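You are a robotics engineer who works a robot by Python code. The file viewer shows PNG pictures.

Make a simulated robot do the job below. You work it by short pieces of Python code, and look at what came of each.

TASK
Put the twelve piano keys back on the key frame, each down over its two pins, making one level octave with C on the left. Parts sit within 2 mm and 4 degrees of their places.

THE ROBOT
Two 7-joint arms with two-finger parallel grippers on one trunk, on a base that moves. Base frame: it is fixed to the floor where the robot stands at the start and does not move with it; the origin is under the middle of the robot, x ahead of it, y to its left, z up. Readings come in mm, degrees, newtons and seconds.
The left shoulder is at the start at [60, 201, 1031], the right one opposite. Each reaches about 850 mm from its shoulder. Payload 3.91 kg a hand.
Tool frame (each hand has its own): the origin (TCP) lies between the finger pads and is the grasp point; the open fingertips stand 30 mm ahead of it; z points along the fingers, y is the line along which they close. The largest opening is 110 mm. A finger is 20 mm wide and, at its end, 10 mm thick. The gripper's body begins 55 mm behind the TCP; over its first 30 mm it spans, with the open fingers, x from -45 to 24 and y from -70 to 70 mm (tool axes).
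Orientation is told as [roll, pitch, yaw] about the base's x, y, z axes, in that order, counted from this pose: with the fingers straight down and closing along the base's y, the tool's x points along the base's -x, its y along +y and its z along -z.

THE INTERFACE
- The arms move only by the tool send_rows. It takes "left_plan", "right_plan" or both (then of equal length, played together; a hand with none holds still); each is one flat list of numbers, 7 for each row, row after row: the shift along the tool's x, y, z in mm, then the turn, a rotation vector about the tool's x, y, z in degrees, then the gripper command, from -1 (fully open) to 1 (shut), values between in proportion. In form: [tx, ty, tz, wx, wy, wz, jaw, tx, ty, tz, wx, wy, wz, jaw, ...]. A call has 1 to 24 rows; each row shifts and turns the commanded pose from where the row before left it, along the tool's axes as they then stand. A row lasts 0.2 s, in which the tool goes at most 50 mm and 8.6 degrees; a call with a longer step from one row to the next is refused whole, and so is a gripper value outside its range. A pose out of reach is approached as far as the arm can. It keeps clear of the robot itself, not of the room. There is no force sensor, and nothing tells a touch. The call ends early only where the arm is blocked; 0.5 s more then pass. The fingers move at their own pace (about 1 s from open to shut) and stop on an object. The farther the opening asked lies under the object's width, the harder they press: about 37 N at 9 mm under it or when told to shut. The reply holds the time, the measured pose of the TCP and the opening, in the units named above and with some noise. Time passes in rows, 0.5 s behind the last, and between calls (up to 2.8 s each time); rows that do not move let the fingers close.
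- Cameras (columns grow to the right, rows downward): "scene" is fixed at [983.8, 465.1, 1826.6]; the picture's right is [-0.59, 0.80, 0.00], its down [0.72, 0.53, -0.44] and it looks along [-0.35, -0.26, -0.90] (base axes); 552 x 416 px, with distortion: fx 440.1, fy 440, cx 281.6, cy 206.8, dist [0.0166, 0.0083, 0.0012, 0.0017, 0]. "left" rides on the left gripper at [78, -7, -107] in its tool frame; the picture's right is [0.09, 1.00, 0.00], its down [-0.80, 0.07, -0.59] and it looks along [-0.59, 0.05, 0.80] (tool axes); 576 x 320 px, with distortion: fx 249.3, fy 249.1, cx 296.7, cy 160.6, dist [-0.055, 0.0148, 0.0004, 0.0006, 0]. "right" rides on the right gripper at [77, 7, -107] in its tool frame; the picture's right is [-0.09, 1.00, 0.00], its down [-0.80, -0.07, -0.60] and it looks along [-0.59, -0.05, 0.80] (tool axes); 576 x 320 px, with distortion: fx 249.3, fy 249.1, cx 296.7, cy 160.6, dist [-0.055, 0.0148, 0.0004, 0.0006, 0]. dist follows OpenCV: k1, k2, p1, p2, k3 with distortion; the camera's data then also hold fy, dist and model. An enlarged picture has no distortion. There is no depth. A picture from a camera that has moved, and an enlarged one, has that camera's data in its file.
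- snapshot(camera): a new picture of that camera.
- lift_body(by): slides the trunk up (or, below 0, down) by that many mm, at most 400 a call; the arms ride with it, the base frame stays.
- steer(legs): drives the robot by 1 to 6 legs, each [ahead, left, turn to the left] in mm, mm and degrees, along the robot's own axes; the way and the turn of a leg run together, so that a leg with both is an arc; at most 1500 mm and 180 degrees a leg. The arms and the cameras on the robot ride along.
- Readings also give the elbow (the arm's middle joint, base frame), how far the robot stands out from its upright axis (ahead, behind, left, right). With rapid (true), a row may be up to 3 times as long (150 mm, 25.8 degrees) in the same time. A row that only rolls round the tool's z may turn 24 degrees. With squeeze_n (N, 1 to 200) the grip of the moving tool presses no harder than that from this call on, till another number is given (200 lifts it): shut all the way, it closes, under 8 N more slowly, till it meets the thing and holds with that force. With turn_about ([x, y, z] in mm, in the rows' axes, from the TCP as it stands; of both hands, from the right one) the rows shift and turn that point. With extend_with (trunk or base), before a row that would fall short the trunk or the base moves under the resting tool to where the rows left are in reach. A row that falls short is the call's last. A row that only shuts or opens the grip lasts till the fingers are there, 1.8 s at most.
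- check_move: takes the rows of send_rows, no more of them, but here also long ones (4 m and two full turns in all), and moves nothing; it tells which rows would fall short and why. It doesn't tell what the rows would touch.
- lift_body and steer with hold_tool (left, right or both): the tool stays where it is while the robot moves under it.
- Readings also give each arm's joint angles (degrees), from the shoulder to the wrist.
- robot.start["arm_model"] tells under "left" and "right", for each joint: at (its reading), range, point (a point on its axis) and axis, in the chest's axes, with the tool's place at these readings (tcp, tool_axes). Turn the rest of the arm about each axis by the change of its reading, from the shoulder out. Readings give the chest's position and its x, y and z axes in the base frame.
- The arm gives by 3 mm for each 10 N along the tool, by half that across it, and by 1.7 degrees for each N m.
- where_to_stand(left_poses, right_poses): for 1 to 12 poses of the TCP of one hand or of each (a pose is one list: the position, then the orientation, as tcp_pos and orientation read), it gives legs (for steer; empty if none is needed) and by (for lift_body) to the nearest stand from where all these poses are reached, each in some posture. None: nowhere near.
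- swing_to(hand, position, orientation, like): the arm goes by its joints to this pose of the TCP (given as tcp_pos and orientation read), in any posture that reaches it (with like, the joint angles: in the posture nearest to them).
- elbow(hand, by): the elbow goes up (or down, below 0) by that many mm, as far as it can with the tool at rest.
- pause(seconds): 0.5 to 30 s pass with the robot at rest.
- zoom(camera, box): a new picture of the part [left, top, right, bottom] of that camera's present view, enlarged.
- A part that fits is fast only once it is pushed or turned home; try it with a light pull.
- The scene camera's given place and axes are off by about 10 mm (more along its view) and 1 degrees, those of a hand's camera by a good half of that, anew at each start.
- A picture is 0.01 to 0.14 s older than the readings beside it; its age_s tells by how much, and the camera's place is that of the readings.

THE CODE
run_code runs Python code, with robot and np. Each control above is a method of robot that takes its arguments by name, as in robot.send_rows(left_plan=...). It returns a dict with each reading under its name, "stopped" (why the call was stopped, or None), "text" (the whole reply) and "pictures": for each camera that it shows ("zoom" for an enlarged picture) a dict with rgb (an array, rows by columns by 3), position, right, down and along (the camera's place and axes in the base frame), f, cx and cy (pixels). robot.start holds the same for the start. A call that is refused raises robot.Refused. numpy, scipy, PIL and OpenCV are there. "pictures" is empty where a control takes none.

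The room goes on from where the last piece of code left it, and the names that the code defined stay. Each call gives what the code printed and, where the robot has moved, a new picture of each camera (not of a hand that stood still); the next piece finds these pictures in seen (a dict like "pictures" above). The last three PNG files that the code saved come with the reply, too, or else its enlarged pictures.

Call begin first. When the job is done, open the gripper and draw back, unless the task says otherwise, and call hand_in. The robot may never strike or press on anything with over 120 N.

Request:
begin()

```text
The code runs in /workdir/runs/start0.
time_s: 0.0
left_tcp_pos: [344.0, 341.2, 1097.3]
left_orientation: [0.0, 0.1, 0.0]
left_gripper_width: 110.2
left_joint angles: [6.9, -4.2, -0.5, 100.5, -20.1, 81.5, -4.8]
left_elbow: [35.2, 313.1, 1349.7]
right_tcp_pos: [375.4, -34.9, 1090.0]
right_orientation: [0.0, 0.1, 0.0]
right_gripper_width: 109.5
right_joint angles: [-38.4, 19.8, -0.4, 94.1, -15.8, 79.2, 42.8]
right_elbow: [150.4, -244.2, 1352.7]
trunk travel left (down, up): [-475.0, 115.0]
robot x, y, heading: [3.1, 3.2, -0.0]
stands out: [429.0, 287.0, 411.0, 312.0]
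chest position: [1.5, 0.5, 1030.7]
chest axes: [[1.0, 0.0, -0.0012], [0.0, 1.0, -0.0006], [0.0012, 0.0006, 1.0]]
at 0 s; pictures: scene, right, left
```

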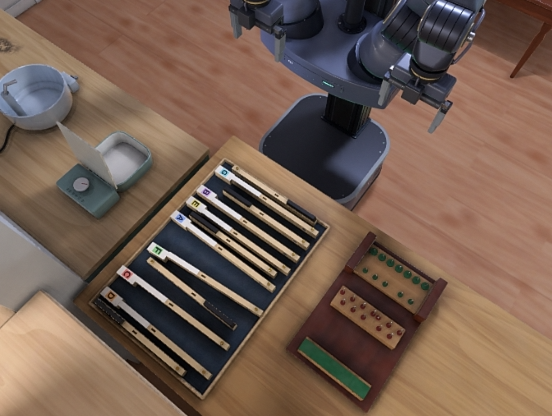

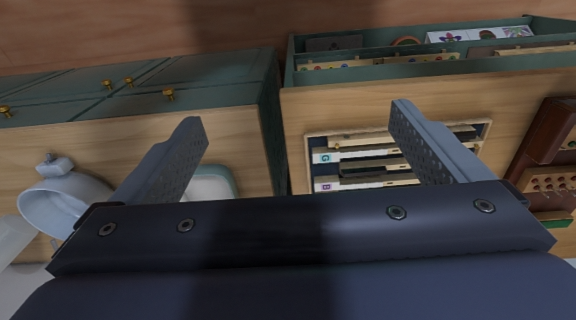

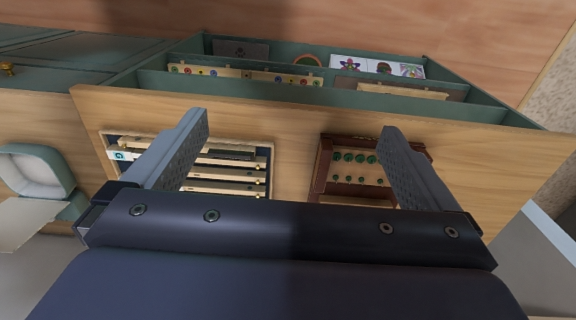

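```python
import json, time
for k,v in robot.start.items():
    if k not in('pictures','text'): print(k, v)
for k,v in robot.start['pictures'].items():
    print(k, {a:b for a,b in v.items() if a!='rgb'})
r=robot.zoom(camera='scene', box=[270,220,460,416])
r=robot.zoom(camera='scene', box=[80,150,340,410])
print(r['text'])
print({a:b for a,b in r['pictures']['zoom'].items() if a!='rgb'}, r['pictures']['zoom']['rgb'].shape)
```

```text
stopped None
time_s 0.0
left_tcp_pos [344.0, 341.2, 1097.3]
left_orientation [0.0, 0.1, 0.0]
left_gripper_width 110.2
left_joint angles [6.9, -4.2, -0.5, 100.5, -20.1, 81.5, -4.8]
left_elbow [35.2, 313.1, 1349.7]
right_tcp_pos [375.4, -34.9, 1090.0]
right_orientation [0.0, 0.1, 0.0]
right_gripper_width 109.5
right_joint angles [-38.4, 19.8, -0.4, 94.1, -15.8, 79.2, 42.8]
right_elbow [150.4, -244.2, 1352.7]
trunk travel left (down, up) [-475.0, 115.0]
robot x, y, heading [3.1, 3.2, -0.0]
stands out [429.0, 287.0, 411.0, 312.0]
chest position [1.5, 0.5, 1030.7]
chest axes [[1.0, 0.0, -0.0012], [0.0, 1.0, -0.0006], [0.0012, 0.0006, 1.0]]
arm_model {'left': {'at': [6.94, -4.19, -0.49, 100.49, -20.13, 81.55, -4.82], 'range': [[-129.0, 129.0], [-84.0, 118.0], [-147.0, 147.0], [2.0, 152.0], [-164.0, 164.0], [-115.0, 115.0], [-172.0, 172.0]], 'point': [[59.0, 145.7, -150.8], [58.8, 200.8, 0.4], [51.3, 234.5, 95.7], [33.9, 313.4, 318.1], [132.3, 321.7, 303.6], [341.5, 339.3, 272.7], [341.5, 339.3, 202.7]], 'axis': [[-0.0011, 0.3423, 0.9396], [-0.1204, 0.9327, -0.34], [0.0737, -0.3331, -0.94], [-0.1289, 0.9315, -0.3402], [-0.9858, -0.0832, 0.1458], [-0.084, 0.9965, 0.0004], [-0.0012, -0.0005, 1.0]], 'slides': [False, False, False, False, False, False, False], 'tcp': [341.7, 339.4, 67.7], 'tool_axes': [[-1.0, 0.0, -0.0012], [0.0, 1.0, 0.0005], [0.0012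, 0.0005, -1.0]]}, 'right': {'at': [-38.42, 19.76, -0.43, 94.15, -15.82, 79.17, 42.78], 'range': [[-129.0, 129.0], [-84.0, 118.0], [-147.0, 147.0], [2.0, 152.0], [-164.0, 164.0], [-115.0, 115.0], [-172.0, 172.0]], 'point': [[59.0, -146.8, -151.0], [58.8, -202.0, 0.2], [85.5, -214.8, 97.1], [147.9, -244.6, 323.4], [219.9, -178.0, 304.8], [372.9, -36.5, 265.2], [373.0, -36.4, 195.2]], 'axis': [[0.0011, 0.3435, -0.9392], [-0.6218, 0.7358, 0.2684], [0.2637, -0.126, 0.9564], [-0.6162, 0.7408, 0.2675], [0.7211, 0.6672, -0.1866], [-0.6792, 0.734, -0.0004], [0.0013, 0.0006, -1.0]], 'slides': [False, False, False, False, False, False, False], 'tcp': [373.2, -36.3, 60.2], 'tool_axes': [[-1.0, 0.0, -0.0013], [0.0, 1.0, 0.0006], [0.0013, 0.0006, -1.0]]}}
scene {'position': array([ 983.8,  465.1, 1826.6]), 'right': array([-0.5949,  0.8038,  0.    ]), 'down': array([ 0.7215,  0.534 , -0.4408]), 'along': array([-0.3543, -0.2622, -0.8976]), 'f': 440.1, 'cx': 281.6, 'cy': 206.8, 'fy': 440.0, 'dist': array([0.0166, 0.0083, 0.0012, 0.0017, 0.    ]), 'model': 'radial', 'age_s': 0.033}
right {'position': array([ 299.4,  -28.7, 1196.9]), 'right': array([8.89e-02, 9.96e-01, 2.00e-04]), 'down': array([ 0.8018, -0.0717,  0.5933]), 'along': array([ 0.5909, -0.0526, -0.805 ]), 'f': 249.3, 'cx': 296.7, 'cy': 160.6, 'fy': 249.1, 'dist': array([-0.055 ,  0.0148,  0.0004,  0.0006,  0.    ]), 'model': 'radial', 'age_s': 0.028}
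left {'position': array([ 268.5,  334.8, 1203.5]), 'right': array([-0.09  ,  0.9959, -0.0015]), 'down': array([0.8018, 0.0733, 0.5931]), 'along': array([ 0.5907,  0.0522, -0.8051]), 'f': 249.3, 'cx': 296.7, 'cy': 160.6, 'fy': 249.1, 'dist': array([-0.055 ,  0.0148,  0.0004,  0.0006,  0.    ]), 'model': 'radial', 'age_s': 0.043}
1.61 times; it has an f, cx and cy of its own
{'position': array([ 983.8,  465.1, 1826.6]), 'right': array([-0.5949,  0.8038,  0.    ]), 'down': array([ 0.7215,  0.534 , -0.4408]), 'along': array([-0.3543, -0.2622, -0.8976]), 'f': 709.2, 'cx': 391.0, 'cy': 91.4, 'age_s': 0.033} (417, 552, 3)
at 0 s; pictures: 002_zoom.png, 003_zoom.png
```

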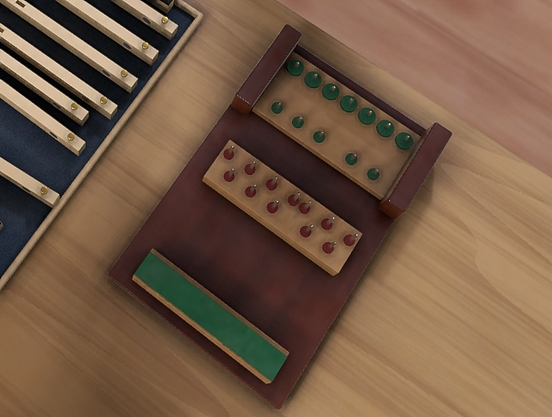

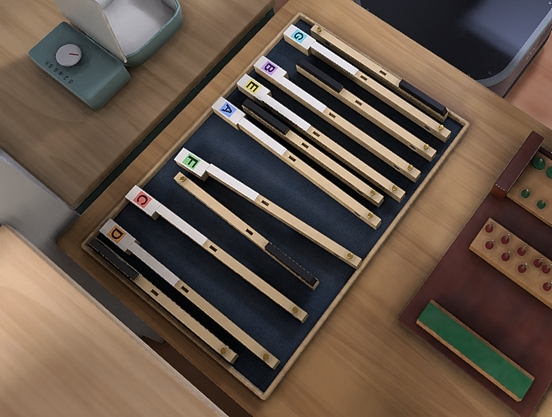

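```python
from PIL import Image
import cv2
def save(rgb,name,s=1):
    im=Image.fromarray(np.asarray(rgb).astype(np.uint8))
    if s!=1: im=im.resize((int(im.width*s),int(im.height*s)),Image.LANCZOS)
    im.save(name)
def zs(cam,box,name,s=2):
    r=robot.zoom(camera=cam,box=box)
    p=r['pictures']['zoom']
    save(p['rgb'],name,s)
    return p
z1=zs('scene',[335,228,455,318],'a.png')
z2=zs('scene',[160,150,335,282],'b.png')
z3=zs('scene',[85,230,290,400],'c.png')
```

```text
at 0 s; pictures: a.png, b.png, c.png
```

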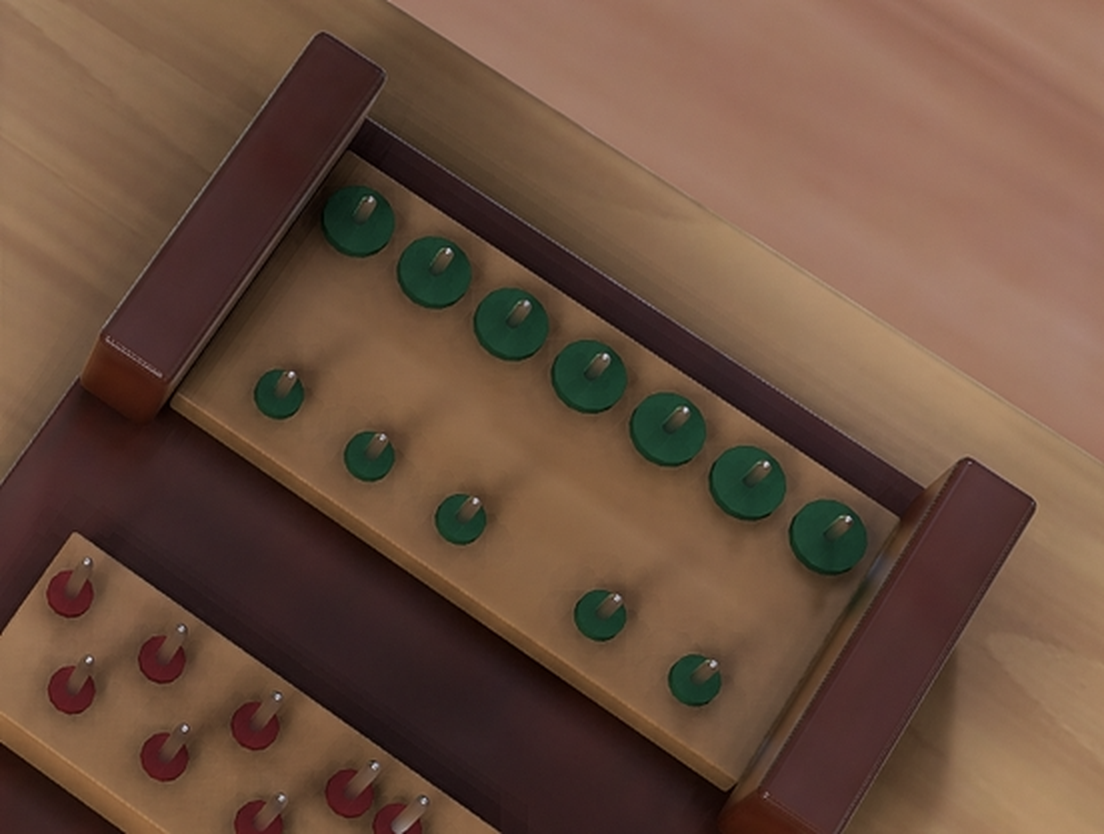

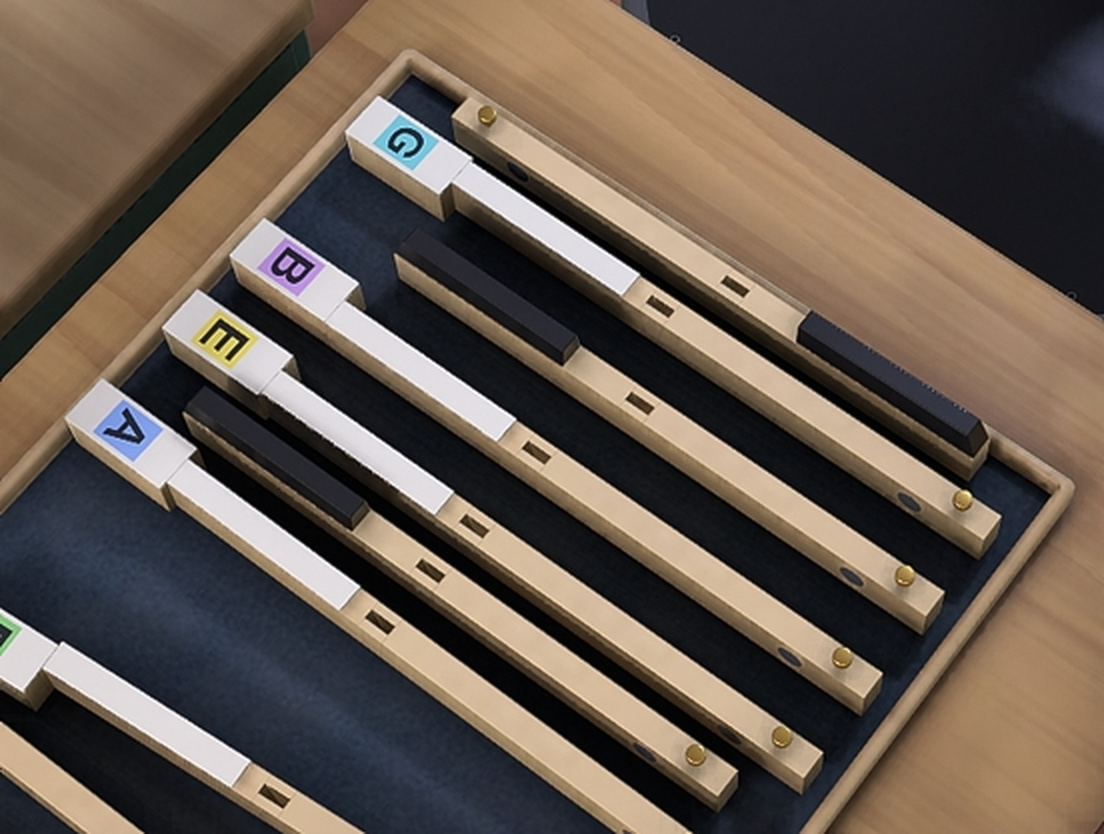

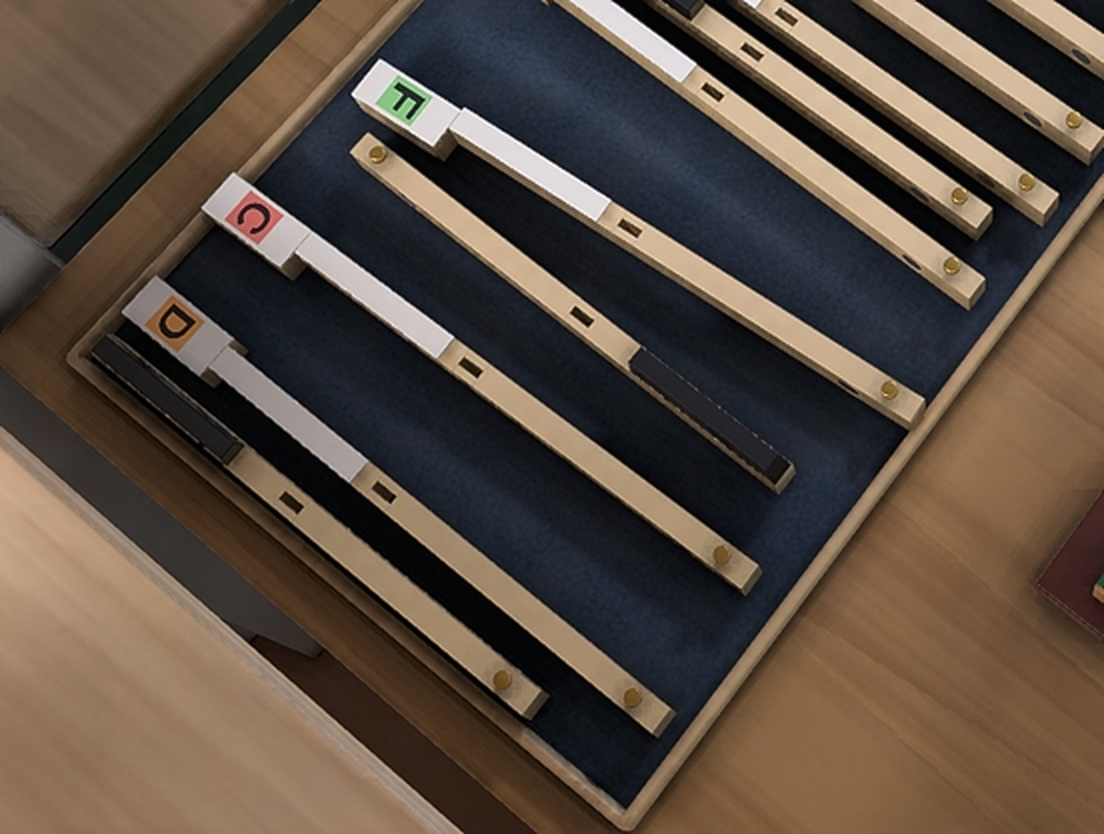

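```python
from scipy.spatial.transform import Rotation as Rot
R0=np.diag([-1.,1,-1])
def ori2R(o): return Rot.from_euler('xyz',o,degrees=True).as_matrix()@R0
def R2ori(R): return Rot.from_matrix(R@R0.T).as_euler('xyz',degrees=True)
def camK(p): return np.array([[p['f'],0,p['cx']],[0,p.get('fy',p['f']),p['cy']],[0,0,1.]])
def camR(p): return np.array([p['right'],p['down'],p['along']]).T
def ray(p,uv):
    d=np.asarray(p.get('dist',np.zeros(5)),float)
    xy=cv2.undistortPoints(np.array(uv,float).reshape(1,1,2),camK(p),d).ravel()
    v=camR(p)@np.array([xy[0],xy[1],1]); return np.array(p['position'],float),v/np.linalg.norm(v)
def onz(p,uv,z):
    o,v=ray(p,uv); return o+v*(z-o[2])/v[2]
def tri(obs):
    A=np.zeros((3,3));b=np.zeros(3);rs=[]
    for p,uv in obs:
        o,v=ray(p,uv);M=np.eye(3)-np.outer(v,v);A+=M;b+=M@o;rs.append((o,M))
    X=np.linalg.solve(A,b)
    return X,[np.linalg.norm(M@(X-o)) for o,M in rs]
P=robot.start['pictures']
print(tri([(P['scene'],(223,173)),(P['right'],(326,158))]))
print(tri([(P['scene'],(205,191)),(P['right'],(326,187))]))
print(tri([(P['scene'],(223,173)),(P['left'],(120,155))]))
print(tri([(P['right'],(326,158)),(P['left'],(120,155))]))
print(tri([(P['scene'],(372,250)),(P['left'],(336,156))]))
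```

```text
(array([590.3445822 ,  -7.21162401, 808.55092764]), [np.float64(11.519079839756895), np.float64(11.519079839756975)])
(array([662.33385582,  -8.47478346, 812.40318061]), [np.float64(10.939965601390512), np.float64(10.939965601390531)])
(array([591.4990136 , -17.11071952, 790.74015607]), [np.float64(9.275533467105001), np.float64(9.275533467105108)])
(array([584.53772653,   2.80731203, 802.37405682]), [np.float64(2.6370982435887265), np.float64(2.6370982435884462)])
(array([542.18903468, 425.71018339, 808.81091245]), [np.float64(9.862310132686769), np.float64(9.862310132686863)])
at 0 s; pictures: none, as the robot has not moved
```

```python
S=P['scene']
for n,uv,z in [('tray1',(224,158),790),('tray2',(329,224),790),('tray3',(202,398),790),('tray4',(90,304),790),('frame fl',(446,284),820),('frame fr',(369,233),820),('frame bl',(366,412),790),('frame br',(287,349),790),('table corner',(231,137),780),('table corner2',(74,305),780)]:
    print(n,onz(S,uv,z).round(0))
def proj(p,X):
    X=np.asarray(X,float); sh=X.shape[:-1]
    Xc=(X.reshape(-1,3)-np.array(p['position']))@camR(p)
    x=Xc[:,0]/Xc[:,2];y=Xc[:,1]/Xc[:,2]
    d=p.get('dist',None)
    if d is not None:
        r2=x*x+y*y;k=1+d[0]*r2+d[1]*r2*r2+d[4]*r2**3
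        x,y=x*k+2*d[2]*x*y+d[3]*(r2+2*x*x), y*k+d[2]*(r2+2*y*y)+2*d[3]*x*y
    return np.stack([p['f']*x+p['cx'],p.get('fy',p['f'])*y+p['cy']],-1).reshape(sh+(2,))
def ortho(p,x0,x1,y0,y1,z,s):
    # picture: up = +x, left = +y ; s px per mm
    xs=x1-(np.arange(int((x1-x0)*s))+.5)/s; ys=y1-(np.arange(int((y1-y0)*s))+.5)/s
    X,Y=np.meshgrid(xs,ys,indexing='ij')
    uv=proj(p,np.stack([X,Y,np.full_like(X,z)],-1)).astype(np.float32)
    return cv2.remap(np.asarray(p['rgb']).astype(np.uint8),uv[...,0],uv[...,1],cv2.INTER_CUBIC)
def grid(im,x0,x1,y0,y1,s,step=50):
    im=im.copy()
    for x in np.arange(np.ceil(x0/step)*step,x1,step):
        v=int(round((x1-x)*s-.5)); cv2.line(im,(0,v),(12,v),(255,255,0),1); cv2.putText(im,str(int(x)),(14,v+4),0,.4,(255,255,0),1)
    for y in np.arange(np.ceil(y0/step)*step,y1,step):
        u=int(round((y1-y)*s-.5)); cv2.line(im,(u,0),(u,12),(255,255,0),1); cv2.putText(im,str(int(y)),(u-12,24),0,.4,(255,255,0),1)
    return im
zz=robot.zoom(camera='scene',box=[70,130,460,416])['pictures']['zoom']
save(grid(ortho(zz,450,1100,-150,700,803,1.4),450,1100,-150,700,1.4),'a.png')
```

```text
tray1 [548. -56. 790.]
tray2 [542. 290. 790.]
tray3 [1046.  297.  790.]
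tray4 [1049.  -50.  790.]
frame fl [520. 599. 820.]
frame fr [516. 388. 820.]
frame bl [858. 595. 790.]
frame br [855. 385. 790.]
table corner [478. -91. 780.]
table corner2 [1074.  -83.  780.]
at 0 s; pictures: a.png
```

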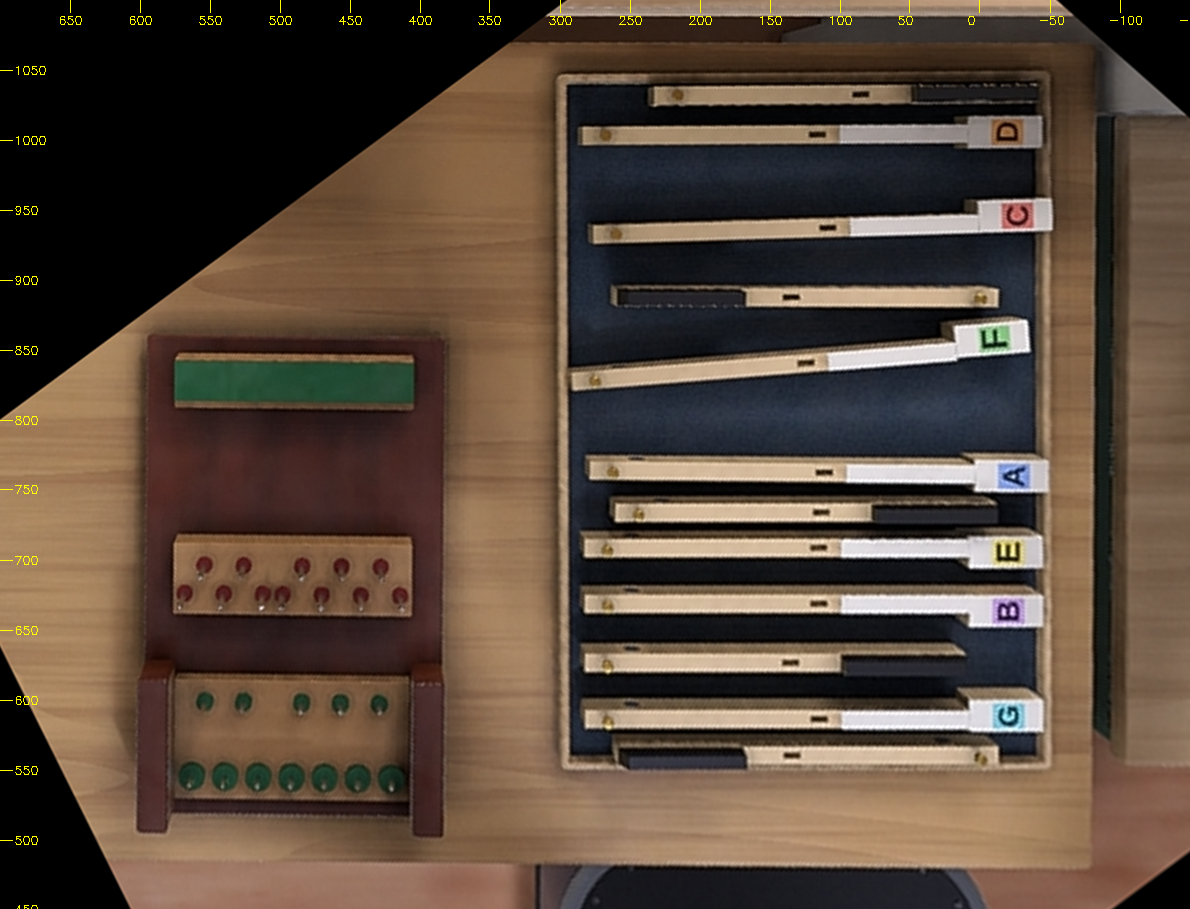

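```python
for i in range(6):
    r=robot.pause(seconds=0.5)
    print(r['time_s'],r['left_tcp_pos'],r['left_orientation'],r['left_gripper_width'],r['right_tcp_pos'],r['right_orientation'],r['robot x, y, heading'], r['left_joint angles'])
print(r['text'])
for yaw in (90,-90):
    for hand in ('left','right'):
        poses=[[1032,0,835,0,0,yaw],[1005,130,830,0,0,yaw],[560,200,835,0,0,yaw],[690,560,860,0,0,0],[690,410,860,0,0,0]]
        try:
            r=robot.where_to_stand(**{hand+'_poses':poses}); print(hand,yaw,r['text'])
        except Exception as e: print(e)
zs('scene',[220,0,500,215],'a.png');
```

```text
0.5 [344.4, 341.2, 1097.5] [-0.1, 0.1, 0.0] 110.2 [375.7, -34.8, 1090.1] [-0.1, 0.1, 0.0] [3.1, 3.2, -0.0] [6.9, -4.1, -0.5, 100.3, -20.1, 81.7, -4.8]
1.0 [344.5, 341.2, 1097.4] [-0.1, 0.1, 0.0] 110.2 [375.5, -35.1, 1089.8] [-0.1, 0.1, 0.0] [3.1, 3.2, -0.0] [6.9, -4.1, -0.5, 100.3, -20.1, 81.6, -4.8]
1.5 [344.4, 341.2, 1097.4] [-0.1, 0.1, 0.0] 110.2 [375.5, -35.1, 1089.9] [-0.1, 0.1, 0.0] [3.1, 3.2, -0.0] [6.9, -4.1, -0.5, 100.3, -20.1, 81.6, -4.8]
2.0 [344.4, 341.2, 1097.5] [-0.1, 0.1, 0.0] 110.2 [375.5, -35.1, 1089.8] [-0.1, 0.1, 0.0] [3.1, 3.2, -0.0] [6.9, -4.1, -0.5, 100.3, -20.1, 81.6, -4.8]
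2.5 [344.4, 341.2, 1097.5] [-0.1, 0.1, 0.0] 110.2 [375.5, -35.1, 1089.8] [-0.1, 0.1, 0.0] [3.1, 3.2, -0.0] [6.9, -4.1, -0.5, 100.3, -20.1, 81.6, -4.8]
3.1 [344.4, 341.2, 1097.4] [-0.1, 0.1, 0.0] 110.2 [375.5, -35.1, 1089.8] [-0.1, 0.1, 0.0] [3.1, 3.2, -0.0] [6.9, -4.1, -0.5, 100.3, -20.1, 81.6, -4.8]
time_s: 3.1
left_tcp_pos: [344.4, 341.2, 1097.4]
left_orientation: [-0.1, 0.1, 0.0]
left_gripper_width: 110.2
left_joint angles: [6.9, -4.1, -0.5, 100.3, -20.1, 81.6, -4.8]
left_elbow: [39.1, 314.4, 1351.0]
right_tcp_pos: [375.5, -35.1, 1089.8]
right_orientation: [-0.1, 0.1, 0.0]
right_gripper_width: 109.5
right_joint angles: [-38.4, 19.8, -0.4, 94.1, -15.8, 79.2, 42.7]
right_elbow: [150.7, -245.1, 1353.5]
trunk travel left (down, up): [-475.0, 115.0]
robot x, y, heading: [3.1, 3.2, -0.0]
stands out: [429.0, 287.0, 411.0, 312.0]
chest position: [1.5, 0.5, 1030.7]
chest axes: [[1.0, 0.0, -0.0012], [0.0, 1.0, -0.0006], [0.0012, 0.0006, 1.0]]
left 90 legs: None
by: None
right 90 legs: None
by: None
left -90 legs: None
by: None
right -90 legs: None
by: None
at 3 s; pictures: scene, a.png
```

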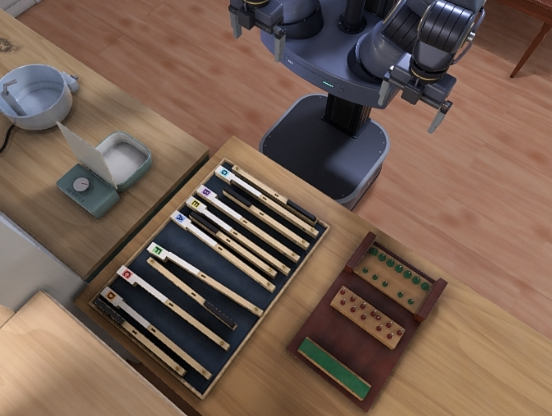

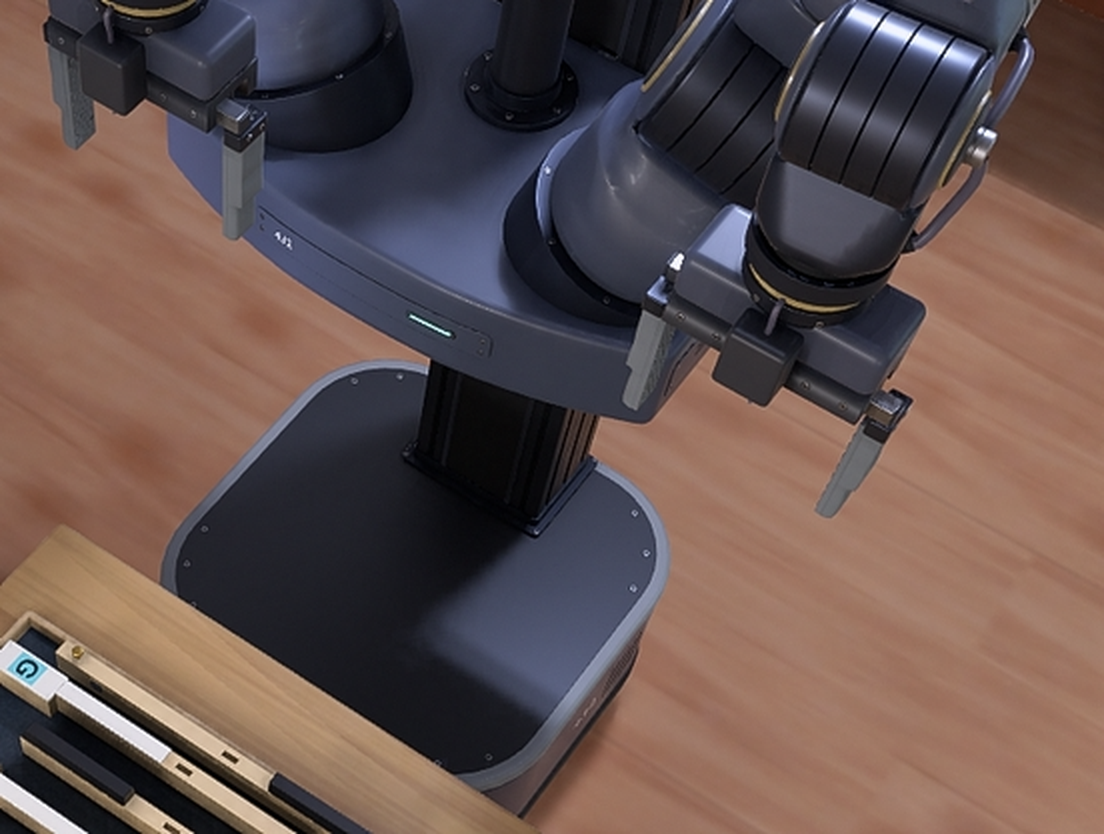

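```python
for pose in [[1032,0,835,0,0,90],[1005,130,830,0,0,90],[940,130,830,0,0,90],[890,200,830,0,0,90],[840,130,830,0,0,90],[560,200,835,0,0,90],[690,560,860,0,0,0]]:
    for hand in ('left','right'):
        r=robot.where_to_stand(**{hand+'_poses':[pose]}); print(pose,hand,r['text'].replace('\n',' '))
S=seen['scene']
a=grid(ortho(S,-400,600,-450,450,300,.7),-400,600,-450,450,.7,100)
b=grid(ortho(S,-400,600,-450,450,860,.7),-400,600,-450,450,.7,100)
save(np.hstack([a,b]),'a.png')
save(grid(ortho(S,300,1400,-700,1000,780,.7),300,1400,-700,1000,.7,100),'b.png')
```

```text
[1032, 0, 835, 0, 0, 90] left legs: None by: None
[1032, 0, 835, 0, 0, 90] right legs: None by: None
[1005, 130, 830, 0, 0, 90] left legs: None by: None
[1005, 130, 830, 0, 0, 90] right legs: None by: None
[940, 130, 830, 0, 0, 90] left legs: [[150.0, 75.0, 0.0], [0.0, 0.0, -60.0]] by: 0.0
[940, 130, 830, 0, 0, 90] right legs: [[150.0, 150.0, 0.0], [0.0, 0.0, 60.0]] by: 0.0
[890, 200, 830, 0, 0, 90] left legs: [[150.0, 150.0, 0.0], [0.0, 0.0, -60.0]] by: 0.0
[890, 200, 830, 0, 0, 90] right legs: [[150.0, 225.0, 0.0], [0.0, 0.0, 60.0]] by: 0.0
[840, 130, 830, 0, 0, 90] left legs: [[150.0, 0.0, 0.0], [0.0, 0.0, -30.0]] by: 0.0
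[840, 130, 830, 0, 0, 90] right legs: [[150.0, 0.0, 0.0], [0.0, 0.0, 60.0]] by: 0.0
[560, 200, 835, 0, 0, 90] left legs: [] by: 0.0
[560, 200, 835, 0, 0, 90] right legs: [[75.0, 150.0, 0.0]] by: 0.0
[690, 560, 860, 0, 0, 0] left legs: [[150.0, 150.0, 0.0]] by: 0.0
[690, 560, 860, 0, 0, 0] right legs: [[150.0, 450.0, 0.0], [0.0, 0.0, 15.0]] by: 0.0
at 3 s; pictures: scene, a.png, b.png
```

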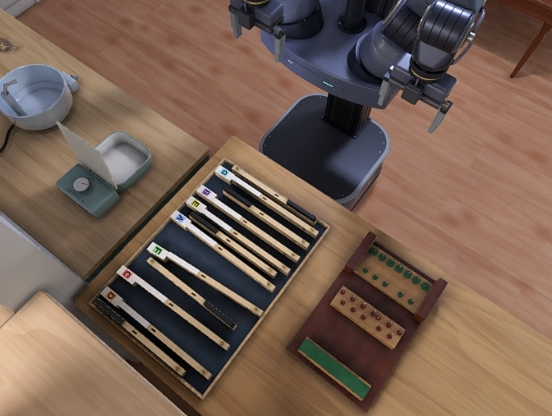

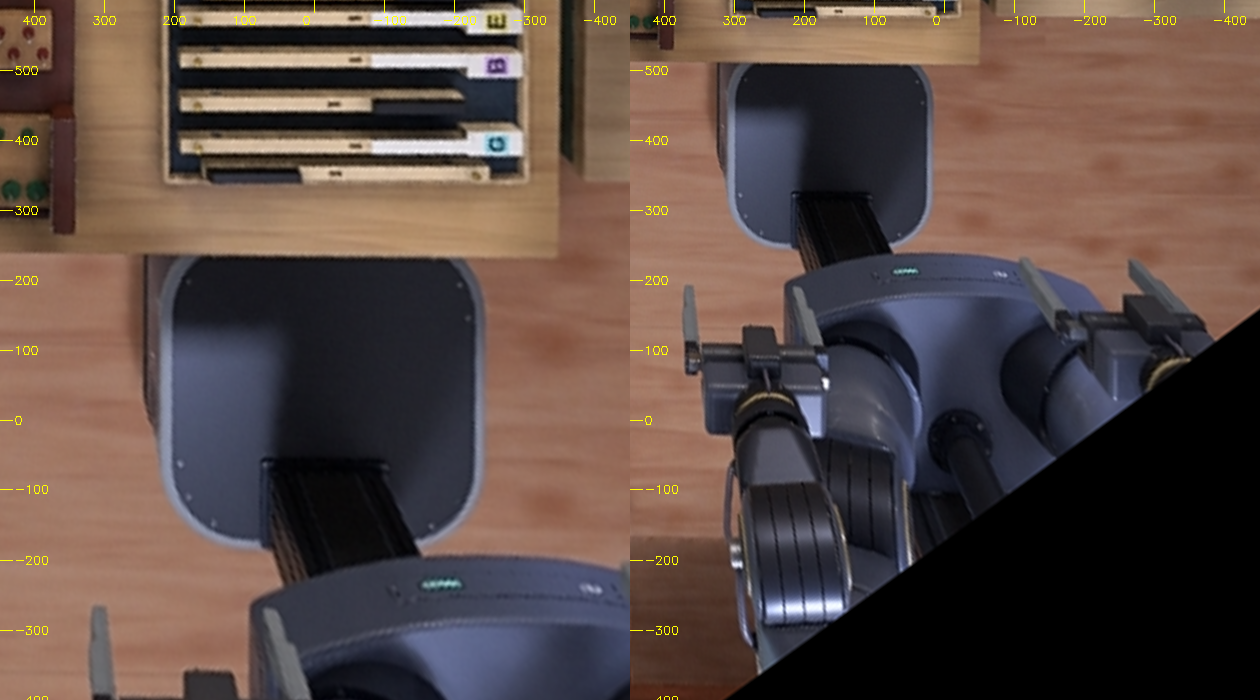

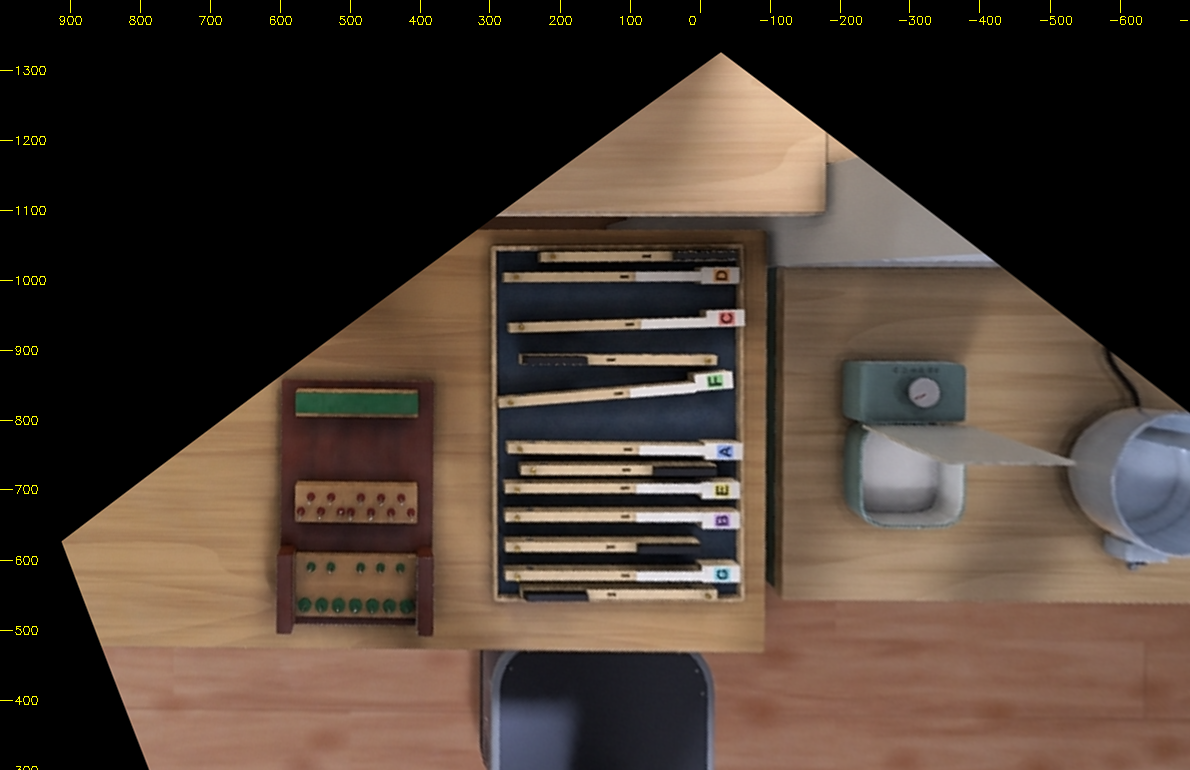

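```python
from scipy.spatial.transform import Slerp
np.set_printoptions(precision=2,suppress=True,linewidth=160)
ST=dict(robot.pause(seconds=0.5))
JAW={'left':-1.,'right':-1.}
def upd(r):
    for k,v in r.items():
        if k not in('pictures',): ST[k]=v
    if r.get('stopped'): print('STOPPED:',r['stopped'])
    return r
def pose(h): return np.array(ST[h+'_tcp_pos'],float),ori2R(ST[h+'_orientation'])
def w2j(w): return float(np.clip(1-w/55.,-1,1))
def mkrows(p0,Ra,wps,jaw,step=40,ang=7):
    rows=[];p=p0.copy();R=Ra.copy()
    for (p1,R1) in wps:
        p1=np.asarray(p1,float)
        rv=Rot.from_matrix(R.T@R1).as_rotvec()
        n=max(1,int(np.ceil(max(np.linalg.norm(p1-p)/step,np.degrees(np.linalg.norm(rv))/ang))))
        d=(p1-p)/n; dR=Rot.from_rotvec(rv/n).as_matrix()
        for i in range(n):
            rows.append(list(R.T@d)+list(np.degrees(rv/n))+[jaw]); R=R@dR
        p=p1
    return rows
def send(h,rows,**kw):
    r=None
    for i in range(0,len(rows),24):
        r=upd(robot.send_rows(**{h+'_plan':[float(x) for row in rows[i:i+24] for x in row]},**kw))
        if r.get('stopped'): break
    return r
def asR(o):
    o=np.asarray(o,float); return o if o.shape==(3,3) else ori2R(o)
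def goto(h,p,o=None,step=40,ang=7,verbose=True,**kw):
    p0,Ra=pose(h); R1=Ra if o is None else asR(o)
    r=send(h,mkrows(p0,Ra,[(p,R1)],JAW[h],step,ang),**kw)
    p1,Rb=pose(h)
    if verbose: print(h,'at',p1,ST[h+'_orientation'],'err',p1-np.asarray(p),np.degrees(Rot.from_matrix(Rb@R1.T).as_rotvec()),'w',ST[h+'_gripper_width'])
    return r
def check(h,wps):
    p0,Ra=pose(h)
    rows=mkrows(p0,Ra,[(p,asR(o)) for p,o in wps],JAW[h],1e4,1e3)
    return robot.check_move(**{h+'_plan':[float(x) for row in rows for x in row]})['text']
print(check('left',[([520,330,1150],[0,-45,0])]))
r=goto('left',[520,330,1150],[0,-45,0]); print(r['text']); print(r['pictures'].keys())
```

```text
every row is in reach
left at [ 517.3  330.  1148.9] [-0.1, -44.9, 0.0] err [-2.7  0.  -1.1] [-0.07  0.1  -0.07] w 110.2
time_s: 6.0
left_tcp_pos: [517.3, 330.0, 1148.9]
left_orientation: [-0.1, -44.9, 0.0]
left_gripper_width: 110.2
left_joint angles: [5.3, 0.7, 0.1, 97.6, -17.7, 35.5, -3.6]
left_elbow: [63.8, 313.4, 1346.5]
right_tcp_pos: [375.3, -35.2, 1089.9]
right_orientation: [-0.1, 0.1, 0.0]
right_gripper_width: 109.5
right_joint angles: [-38.4, 19.7, -0.4, 94.2, -15.8, 79.2, 42.8]
right_elbow: [150.5, -244.4, 1355.9]
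left joints allow a turn about the tool's z of: [160.0, -170.0]
trunk travel left (down, up): [-475.0, 115.0]
robot x, y, heading: [3.1, 3.2, -0.0]
stands out: [546.0, 287.0, 400.0, 313.0]
chest position: [1.7, 0.5, 1030.7]
chest axes: [[1.0, 0.0, -0.0013], [0.0, 1.0, -0.0006], [0.0013, 0.0006, 1.0]]
dict_keys([])
at 6 s; pictures: scene, left
```

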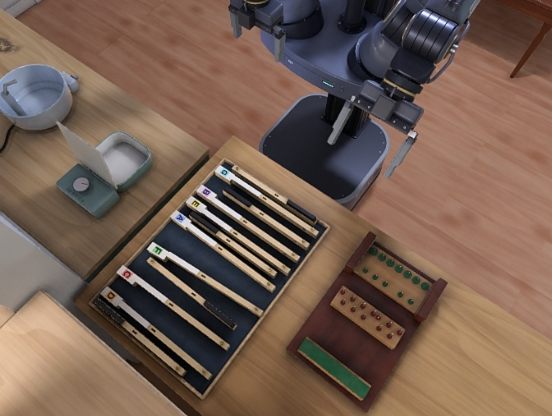

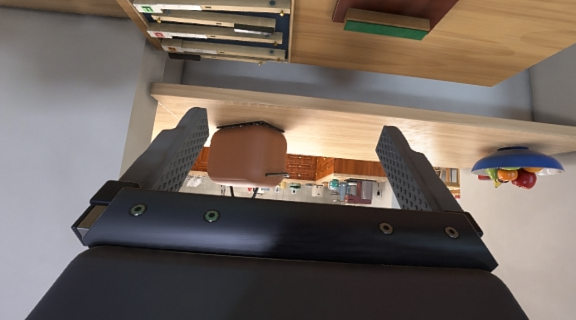

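```python
r=robot.pause(seconds=1); upd(r); print(pose('left')[0])
L=seen['left']; S=seen['scene']
za=zs('left',[110,20,310,130],'a.png')
zb=zs('scene',[0,240,200,416],'b.png')
print(za['rgb'].shape, za['f'], zb['rgb'].shape)
```

```text
[ 517.2  330.1 1148.8]
(320, 576, 3) 687.0 (417, 552, 3)
at 7 s; pictures: scene, a.png, b.png
```

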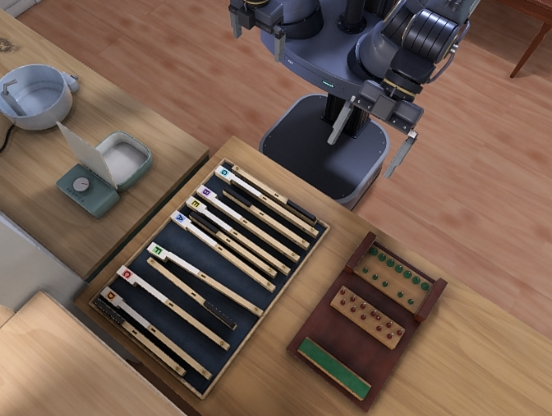

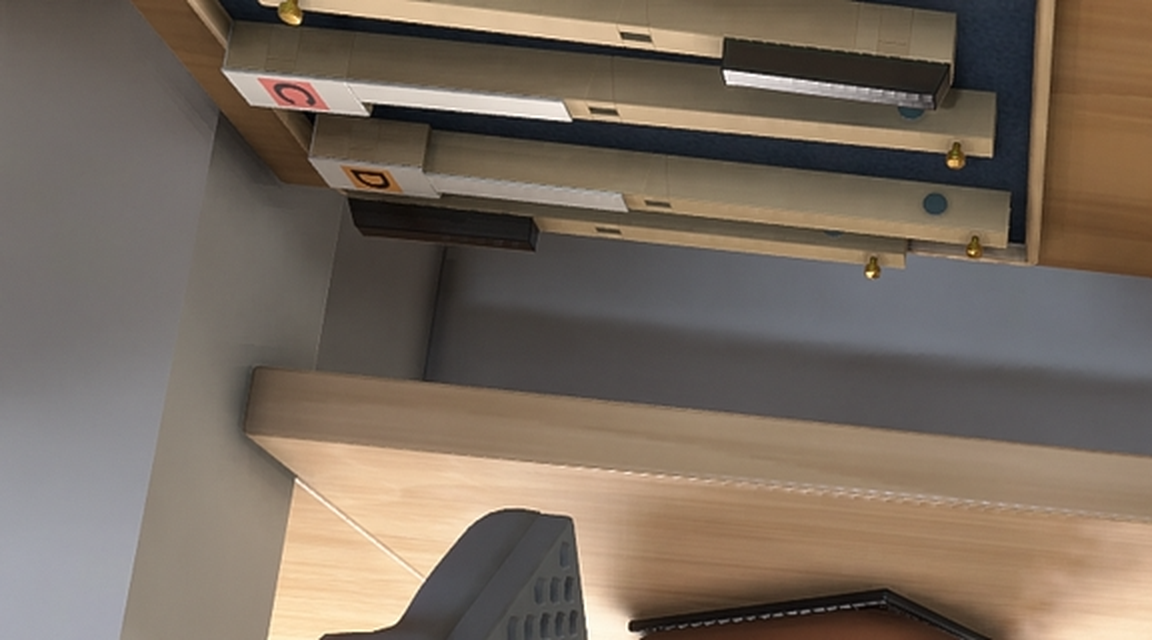

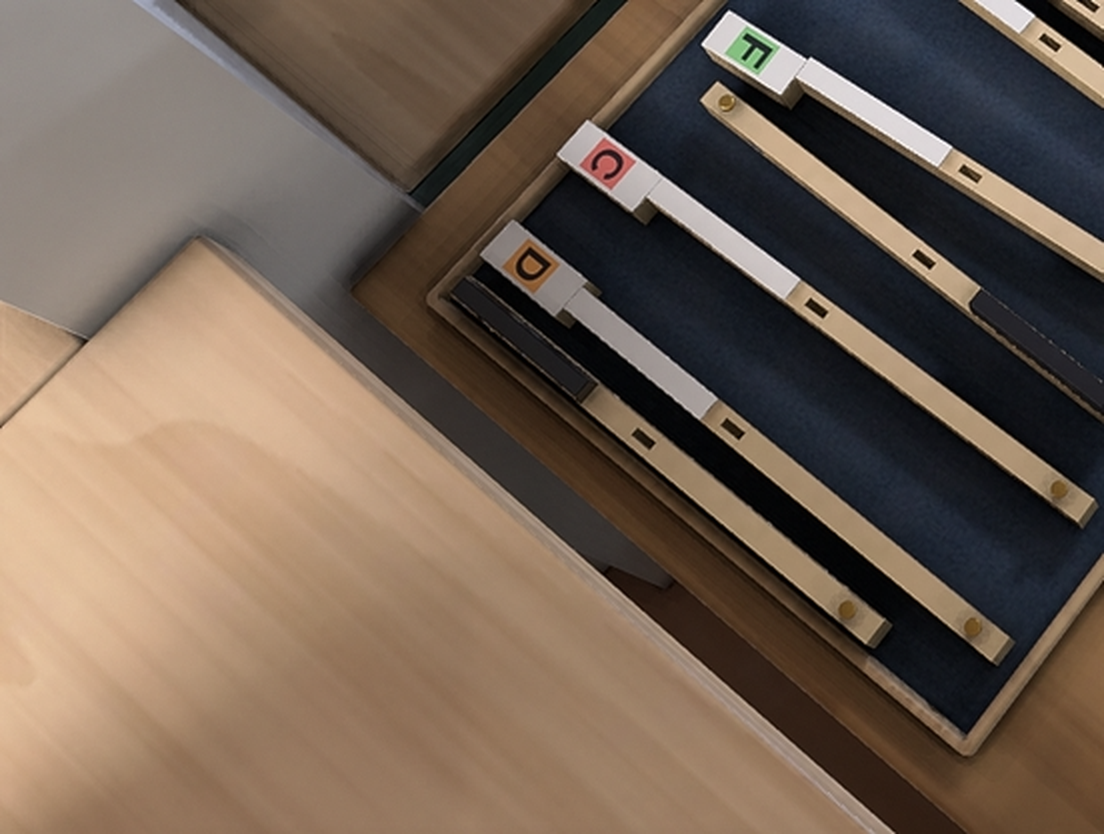

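```python
h=lambda u,v:((u+.5)/2-.5,(v+.5)/2-.5)
print('counter top corner',tri([(za,h(245,432)),(zb,h(196,238))]))
o,v=ray(za,h(255,368)); X,_=tri([(za,h(245,432)),(zb,h(196,238))]); print('bottom',o+v*(X[0]-o[0])/v[0])
print('D label',tri([(za,h(370,180)),(zb,h(532,266))]))
print('C label',tri([(za,h(293,94)),(zb,h(609,163))]))
print('black slot',tri([(za,h(608,231)),(zb,h(644,438))]))
print('D slot',tri([(za,h(657,203)),(zb,h(732,428))]))
print('tray corner',tri([(za,h(1035,264)),(zb,h(968,750))]))
print('table corner',tri([(za,h(277,182)),(zb,h(352,290))]))
```

```text
counter top corner (array([1087.65,  -91.81,  898.73]), [np.float64(11.190576820141063), np.float64(11.190576820141201)])
bottom [1087.65  -80.88  859.32]
D label (array([1008.12,   -7.7 ,  799.12]), [np.float64(11.415811832072356), np.float64(11.415811832072235)])
C label (array([948.13, -14.8 , 798.71]), [np.float64(11.885211477102468), np.float64(11.88521147710243)])
black slot (array([1033.78,   96.8 ,  799.14]), [np.float64(11.76234929249441), np.float64(11.762349292494452)])
D slot (array([1005.09,  127.51,  799.11]), [np.float64(11.924609754413147), np.float64(11.924609754413284)])
tray corner (array([1043.68,  309.65,  789.48]), [np.float64(11.389048921860544), np.float64(11.389048921860471)])
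table corner (array([1072.29,  -87.72,  766.32]), [np.float64(11.436832811326797), np.float64(11.436832811326905)])
at 7 s; pictures: none, as the robot has not moved
```

```python
AM=robot.start['arm_model']
def fk(h,q,full=False):
    m=AM[h];T=np.eye(4);pts=[];axs=[]
    for i in range(7):
        a=np.array(m['axis'][i]);a/=np.linalg.norm(a);p=np.array(m['point'][i])
        pts.append(T[:3,:3]@p+T[:3,3]);axs.append(T[:3,:3]@a)
        Ri=Rot.from_rotvec(a*np.radians(q[i]-m['at'][i])).as_matrix()
        Ti=np.eye(4);Ti[:3,:3]=Ri;Ti[:3,3]=p-Ri@p;T=T@Ti
    p=T[:3,:3]@np.array(m['tcp'])+T[:3,3];R=T[:3,:3]@np.array(m['tool_axes']).T
    return (p,R,np.array(pts),np.array(axs)) if full else (p,R)
from scipy.optimize import least_squares
def ik(h,p,R,stand,q0=None,zc=1031,margin=5):
    Rb=Rot.from_euler('z',stand[2],degrees=True).as_matrix();c=np.array([stand[0],stand[1],zc])
    pc=Rb.T@(np.asarray(p,float)-c);Rc=Rb.T@asR(R)
    rg=np.array(AM[h]['range']);lo=rg[:,0]+margin;hi=rg[:,1]-margin
    q0=np.array(AM[h]['at']) if q0 is None else np.array(q0,float)
    def f(q):
        a,B=fk(h,q);return np.r_[a-pc,3*np.degrees(Rot.from_matrix(B@Rc.T).as_rotvec()),0.01*(q-q0)]
    s=least_squares(f,np.clip(q0,lo+.1,hi-.1),bounds=(lo,hi),max_nfev=60)
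    _,_,pts,_=fk(h,s.x,True)
    return s.x,np.linalg.norm(s.fun[:6]),(Rb@pts[3]+c)
p,R=fk('left',ST['left_joint angles']);print(p+ST['chest position'],R2ori(R))
tg=[([1033,10,835],[0,-12,0],90),([1005,130,825],None,90),([940,130,825],None,90),([890,200,835],None,-90),([765,130,825],None,90),([585,130,825],None,90),([558,200,835],None,-90),([680,570,860],None,0),([680,410,860],None,0),([620,430,870],None,0),([680,490,950],None,0)]
for stand in [(215,200,-90),(215,300,-90),(200,200,-70),(190,150,-45),(190,100,0)]:
    print(stand)
    for p,lean,yaw in tg:
        R=ori2R([0,0,yaw])
        if lean is not None: R=Rot.from_euler('xyz',lean,degrees=True).as_matrix()@R
        q,e,el=ik('left',p,R,stand,zc=1060)
        print('  ',p,yaw,q.round(0),round(e,1),el.round(0))
```

```text
[ 516.69  328.84 1151.96] [  0.08 -45.01  -0.06]
(215, 200, -90)
   [1033, 10, 835] 90 [ 66.  51. -26.  50.  17.  51.  96.] 0.0 [ 714.   35. 1178.]
   [1005, 130, 825] 90 [ 79.  51. -25.  50.  22.  63.  82.] 0.0 [ 730.   90. 1173.]
   [940, 130, 825] 90 [ 71.  42. -31.  72.  26.  52.  75.] 0.0 [ 703.   69. 1223.]
   [890, 200, 835] -90 [  74.   36.  -36.   85.   33.   48. -120.] 0.0 [ 690.   86. 1250.]
   [765, 130, 825] 90 [ 55.  26. -41. 115.  36.  29.  60.] 0.0 [ 635.   56. 1304.]
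   [585, 130, 825] 90 [ 81.  14.  -6. 147.   1.   1.  93.] 9.0 [ 604.  129. 1341.]
   [558, 200, 835] -90 [ 124.   13.   12.  147.   35.    8. -147.] 20.0 [ 587.  184. 1348.]
   [680, 570, 860] 0 [  8. -75. -92.  78. -68.  73. -21.] 0.0 [ 402.  464. 1159.]
   [680, 410, 860] 0 [ 11. -60. -95. 109. -64.  56.   4.] 0.0 [ 421.  429. 1238.]
   [620, 430, 870] 0 [ 23. -61. -94. 114. -63.  55.  -4.] 0.0 [ 366.  413. 1255.]
   [680, 490, 950] 0 [ 17. -61. -85.  93. -56.  73. -13.] 0.0 [ 389.  423. 1245.]
(215, 300, -90)
   [1033, 10, 835] 90 [ 61.  58. -21.  35.   7.  58. 110.] 0.0 [ 713.  103. 1143.]
   [1005, 130, 825] 90 [ 70.  53. -23.  45.  17.  65.  94.] 0.0 [ 724.  150. 1164.]
   [940, 130, 825] 90 [ 61.  44. -31.  69.  22.  53.  89.] 0.0 [ 691.  126. 1218.]
   [890, 200, 835] -90 [ 87.  32.   2.  86.  -5.  43. -82.] 0.0 [ 681.  231. 1270.]
   [765, 130, 825] 90 [ 37.  30. -45. 111.  32.  30.  81.] 0.0 [ 611.  105. 1300.]
   [585, 130, 825] 90 [ 19.  22. -42. 144.  52.   4.  72.] 0.0 [ 562.  123. 1341.]
   [558, 200, 835] -90 [ 72.  12.  -2. 147. -34.   9. -40.] 23.7 [ 593.  219. 1348.]
   [680, 570, 860] 0 [ 11. -66. -94.  99. -65.  62.  -5.] 0.0 [ 405.  544. 1210.]
   [680, 410, 860] 0 [  6. -47. -96. 122. -62.  46.  21.] 0.0 [ 471.  489. 1283.]
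   [620, 430, 870] 0 [ 20. -47. -94. 129. -60.  42.  12.] 0.0 [ 415.  473. 1306.]
   [680, 490, 950] 0 [ 21. -49. -83. 110. -48.  62.  -3.] 0.0 [ 405.  477. 1302.]
(200, 200, -70)
   [1033, 10, 835] 90 [ 43.  60. -21.  37.   2.  57. 109.] 0.0 [ 713.   96. 1149.]
   [1005, 130, 825] 90 [ 54.  55. -20.  44.   9.  64.  95.] 0.0 [ 725.  153. 1165.]
   [940, 130, 825] 90 [ 44.  46. -30.  68.  15.  52.  90.] 0.0 [ 694.  130. 1222.]
   [890, 200, 835] -90 [ 71.  34.   5.  84. -15.  44. -78.] 0.0 [ 677.  245. 1263.]
   [765, 130, 825] 90 [ 21.  33. -45. 111.  25.  29.  81.] 0.0 [ 618.  108. 1304.]
   [585, 130, 825] 90 [  9.  25. -41. 145.  49.   2.  67.] 0.0 [ 574.  125. 1342.]
   [558, 200, 835] -90 [ 56.  13.  -9. 147. -41.  10. -44.] 22.6 [ 587.  232. 1347.]
   [680, 570, 860] 0 [ -13.  -48. -111.   93.  -46.   52.  -20.] 0.0 [ 448.  487. 1256.]
   [680, 410, 860] 0 [ 79.  17. -33. 118.  30.  32. -63.] 0.0 [ 605.  265. 1331.]
   [620, 430, 870] 0 [  2. -41. -94. 125. -58.  44.   5.] 0.0 [ 406.  451. 1301.]
   [680, 490, 950] 0 [  2. -39. -88. 104. -43.  60. -10.] 0.0 [ 413.  443. 1309.]
(190, 150, -45)
   [1033, 10, 835] 90 [ 23.  81.  -7.   7. -16.  71. 113.] 9.0 [ 690.  131. 1066.]
   [1005, 130, 825] 90 [ 32.  74.  -7.  16. -10.  79. 102.] 0.0 [ 706.  195. 1089.]
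   [940, 130, 825] 90 [ 22.  58. -24.  54.   4.  59. 100.] 0.0 [ 677.  177. 1191.]
   [890, 200, 835] -90 [ 43.  45.   8.  74. -27.  52. -68.] 0.0 [ 662.  293. 1232.]
   [765, 130, 825] 90 [ -2.  44. -41. 102.  18.  33.  93.] 0.0 [ 594.  138. 1291.]
   [585, 130, 825] 90 [-23.  39. -46. 136.  41.  12.  80.] 0.0 [ 520.  119. 1335.]
   [558, 200, 835] -90 [ 19.  21. -12. 146. -76.  14.  -1.] 0.0 [ 557.  273. 1343.]
   [680, 570, 860] 0 [ 82.  25. -12.  94.   9.  41. -53.] 0.0 [ 555.  406. 1299.]
   [680, 410, 860] 0 [ 56.  17. -17. 116.  -2.  29. -25.] 0.0 [ 543.  345. 1337.]
   [620, 430, 870] 0 [ 60.  10. -23. 124.   2.  26. -38.] 0.0 [ 511.  345. 1355.]
   [680, 490, 950] 0 [ 55.   8. -29. 104.   3.  49. -40.] 0.0 [ 501.  339. 1361.]
(190, 100, 0)
   [1033, 10, 835] 90 [-20.  99. -31.   7.   8.  48. 111.] 101.6 [ 562.  175. 1053.]
   [1005, 130, 825] 90 [-12.  95. -21.   7.   1.  62. 103.] 83.3 [ 578.  226. 1059.]
   [940, 130, 825] 90 [-13.  94. -11.   7.  -9.  73. 104.] 41.4 [ 578.  223. 1063.]
   [890, 200, 835] -90 [ -8.  91.   2.   7. -22.  85. -80.] 0.4 [ 584.  256. 1068.]
   [765, 130, 825] 90 [-27.  70. -22.  66.   2.  52. 107.] 0.0 [ 530.  204. 1221.]
   [585, 130, 825] 90 [-50.  58. -33. 109.  21.  29.  99.] 0.0 [ 434.  154. 1302.]
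   [558, 200, 835] -90 [ -6.  44.  12. 120. -55.  35. -25.] 0.0 [ 483.  362. 1296.]
   [680, 570, 860] 0 [ 29.  42.  -2.  77. -21.  52. -19.] 0.0 [ 447.  491. 1257.]
   [680, 410, 860] 0 [ 10.  40.  -4.  94. -25.  44.   4.] 0.0 [ 464.  426. 1289.]
   [620, 430, 870] 0 [ 13.  32.  -5. 106. -26.  39.   2.] 0.0 [ 422.  438. 1316.]
   [680, 490, 950] 0 [ 17.  31.  -2.  85. -21.  59.  -9.] 0.0 [ 415.  448. 1315.]
at 7 s; pictures: none, as the robot has not moved
```

```python
print(check('left',[([400,330,1100],[0,25,0])]))
goto('left',[400,330,1100],[0,25,0]); 
p1=robot.snapshot(camera='left')['pictures']['left']; save(p1['rgb'],'a.png',2)
print(check('right',[([360,-100,1100],[0,30,0])]))
goto('right',[360,-100,1100],[0,30,0]); 
p2=robot.snapshot(camera='right')['pictures']['right']; save(p2['rgb'],'b.png',2)
```

```text
every row is in reach
left at [ 400.2  328.8 1101.8] [0.1, 24.8, 0.1] err [ 0.2 -1.2  1.8] [ 0.09 -0.2   0.06] w 110.2
every row is in reach
right at [ 360.4 -100.5 1100.5] [-0.1, 29.9, -0.2] err [ 0.4 -0.5  0.5] [-0.09 -0.1  -0.15] w 109.5
at 12 s; pictures: scene, right, left, a.png, b.png
```

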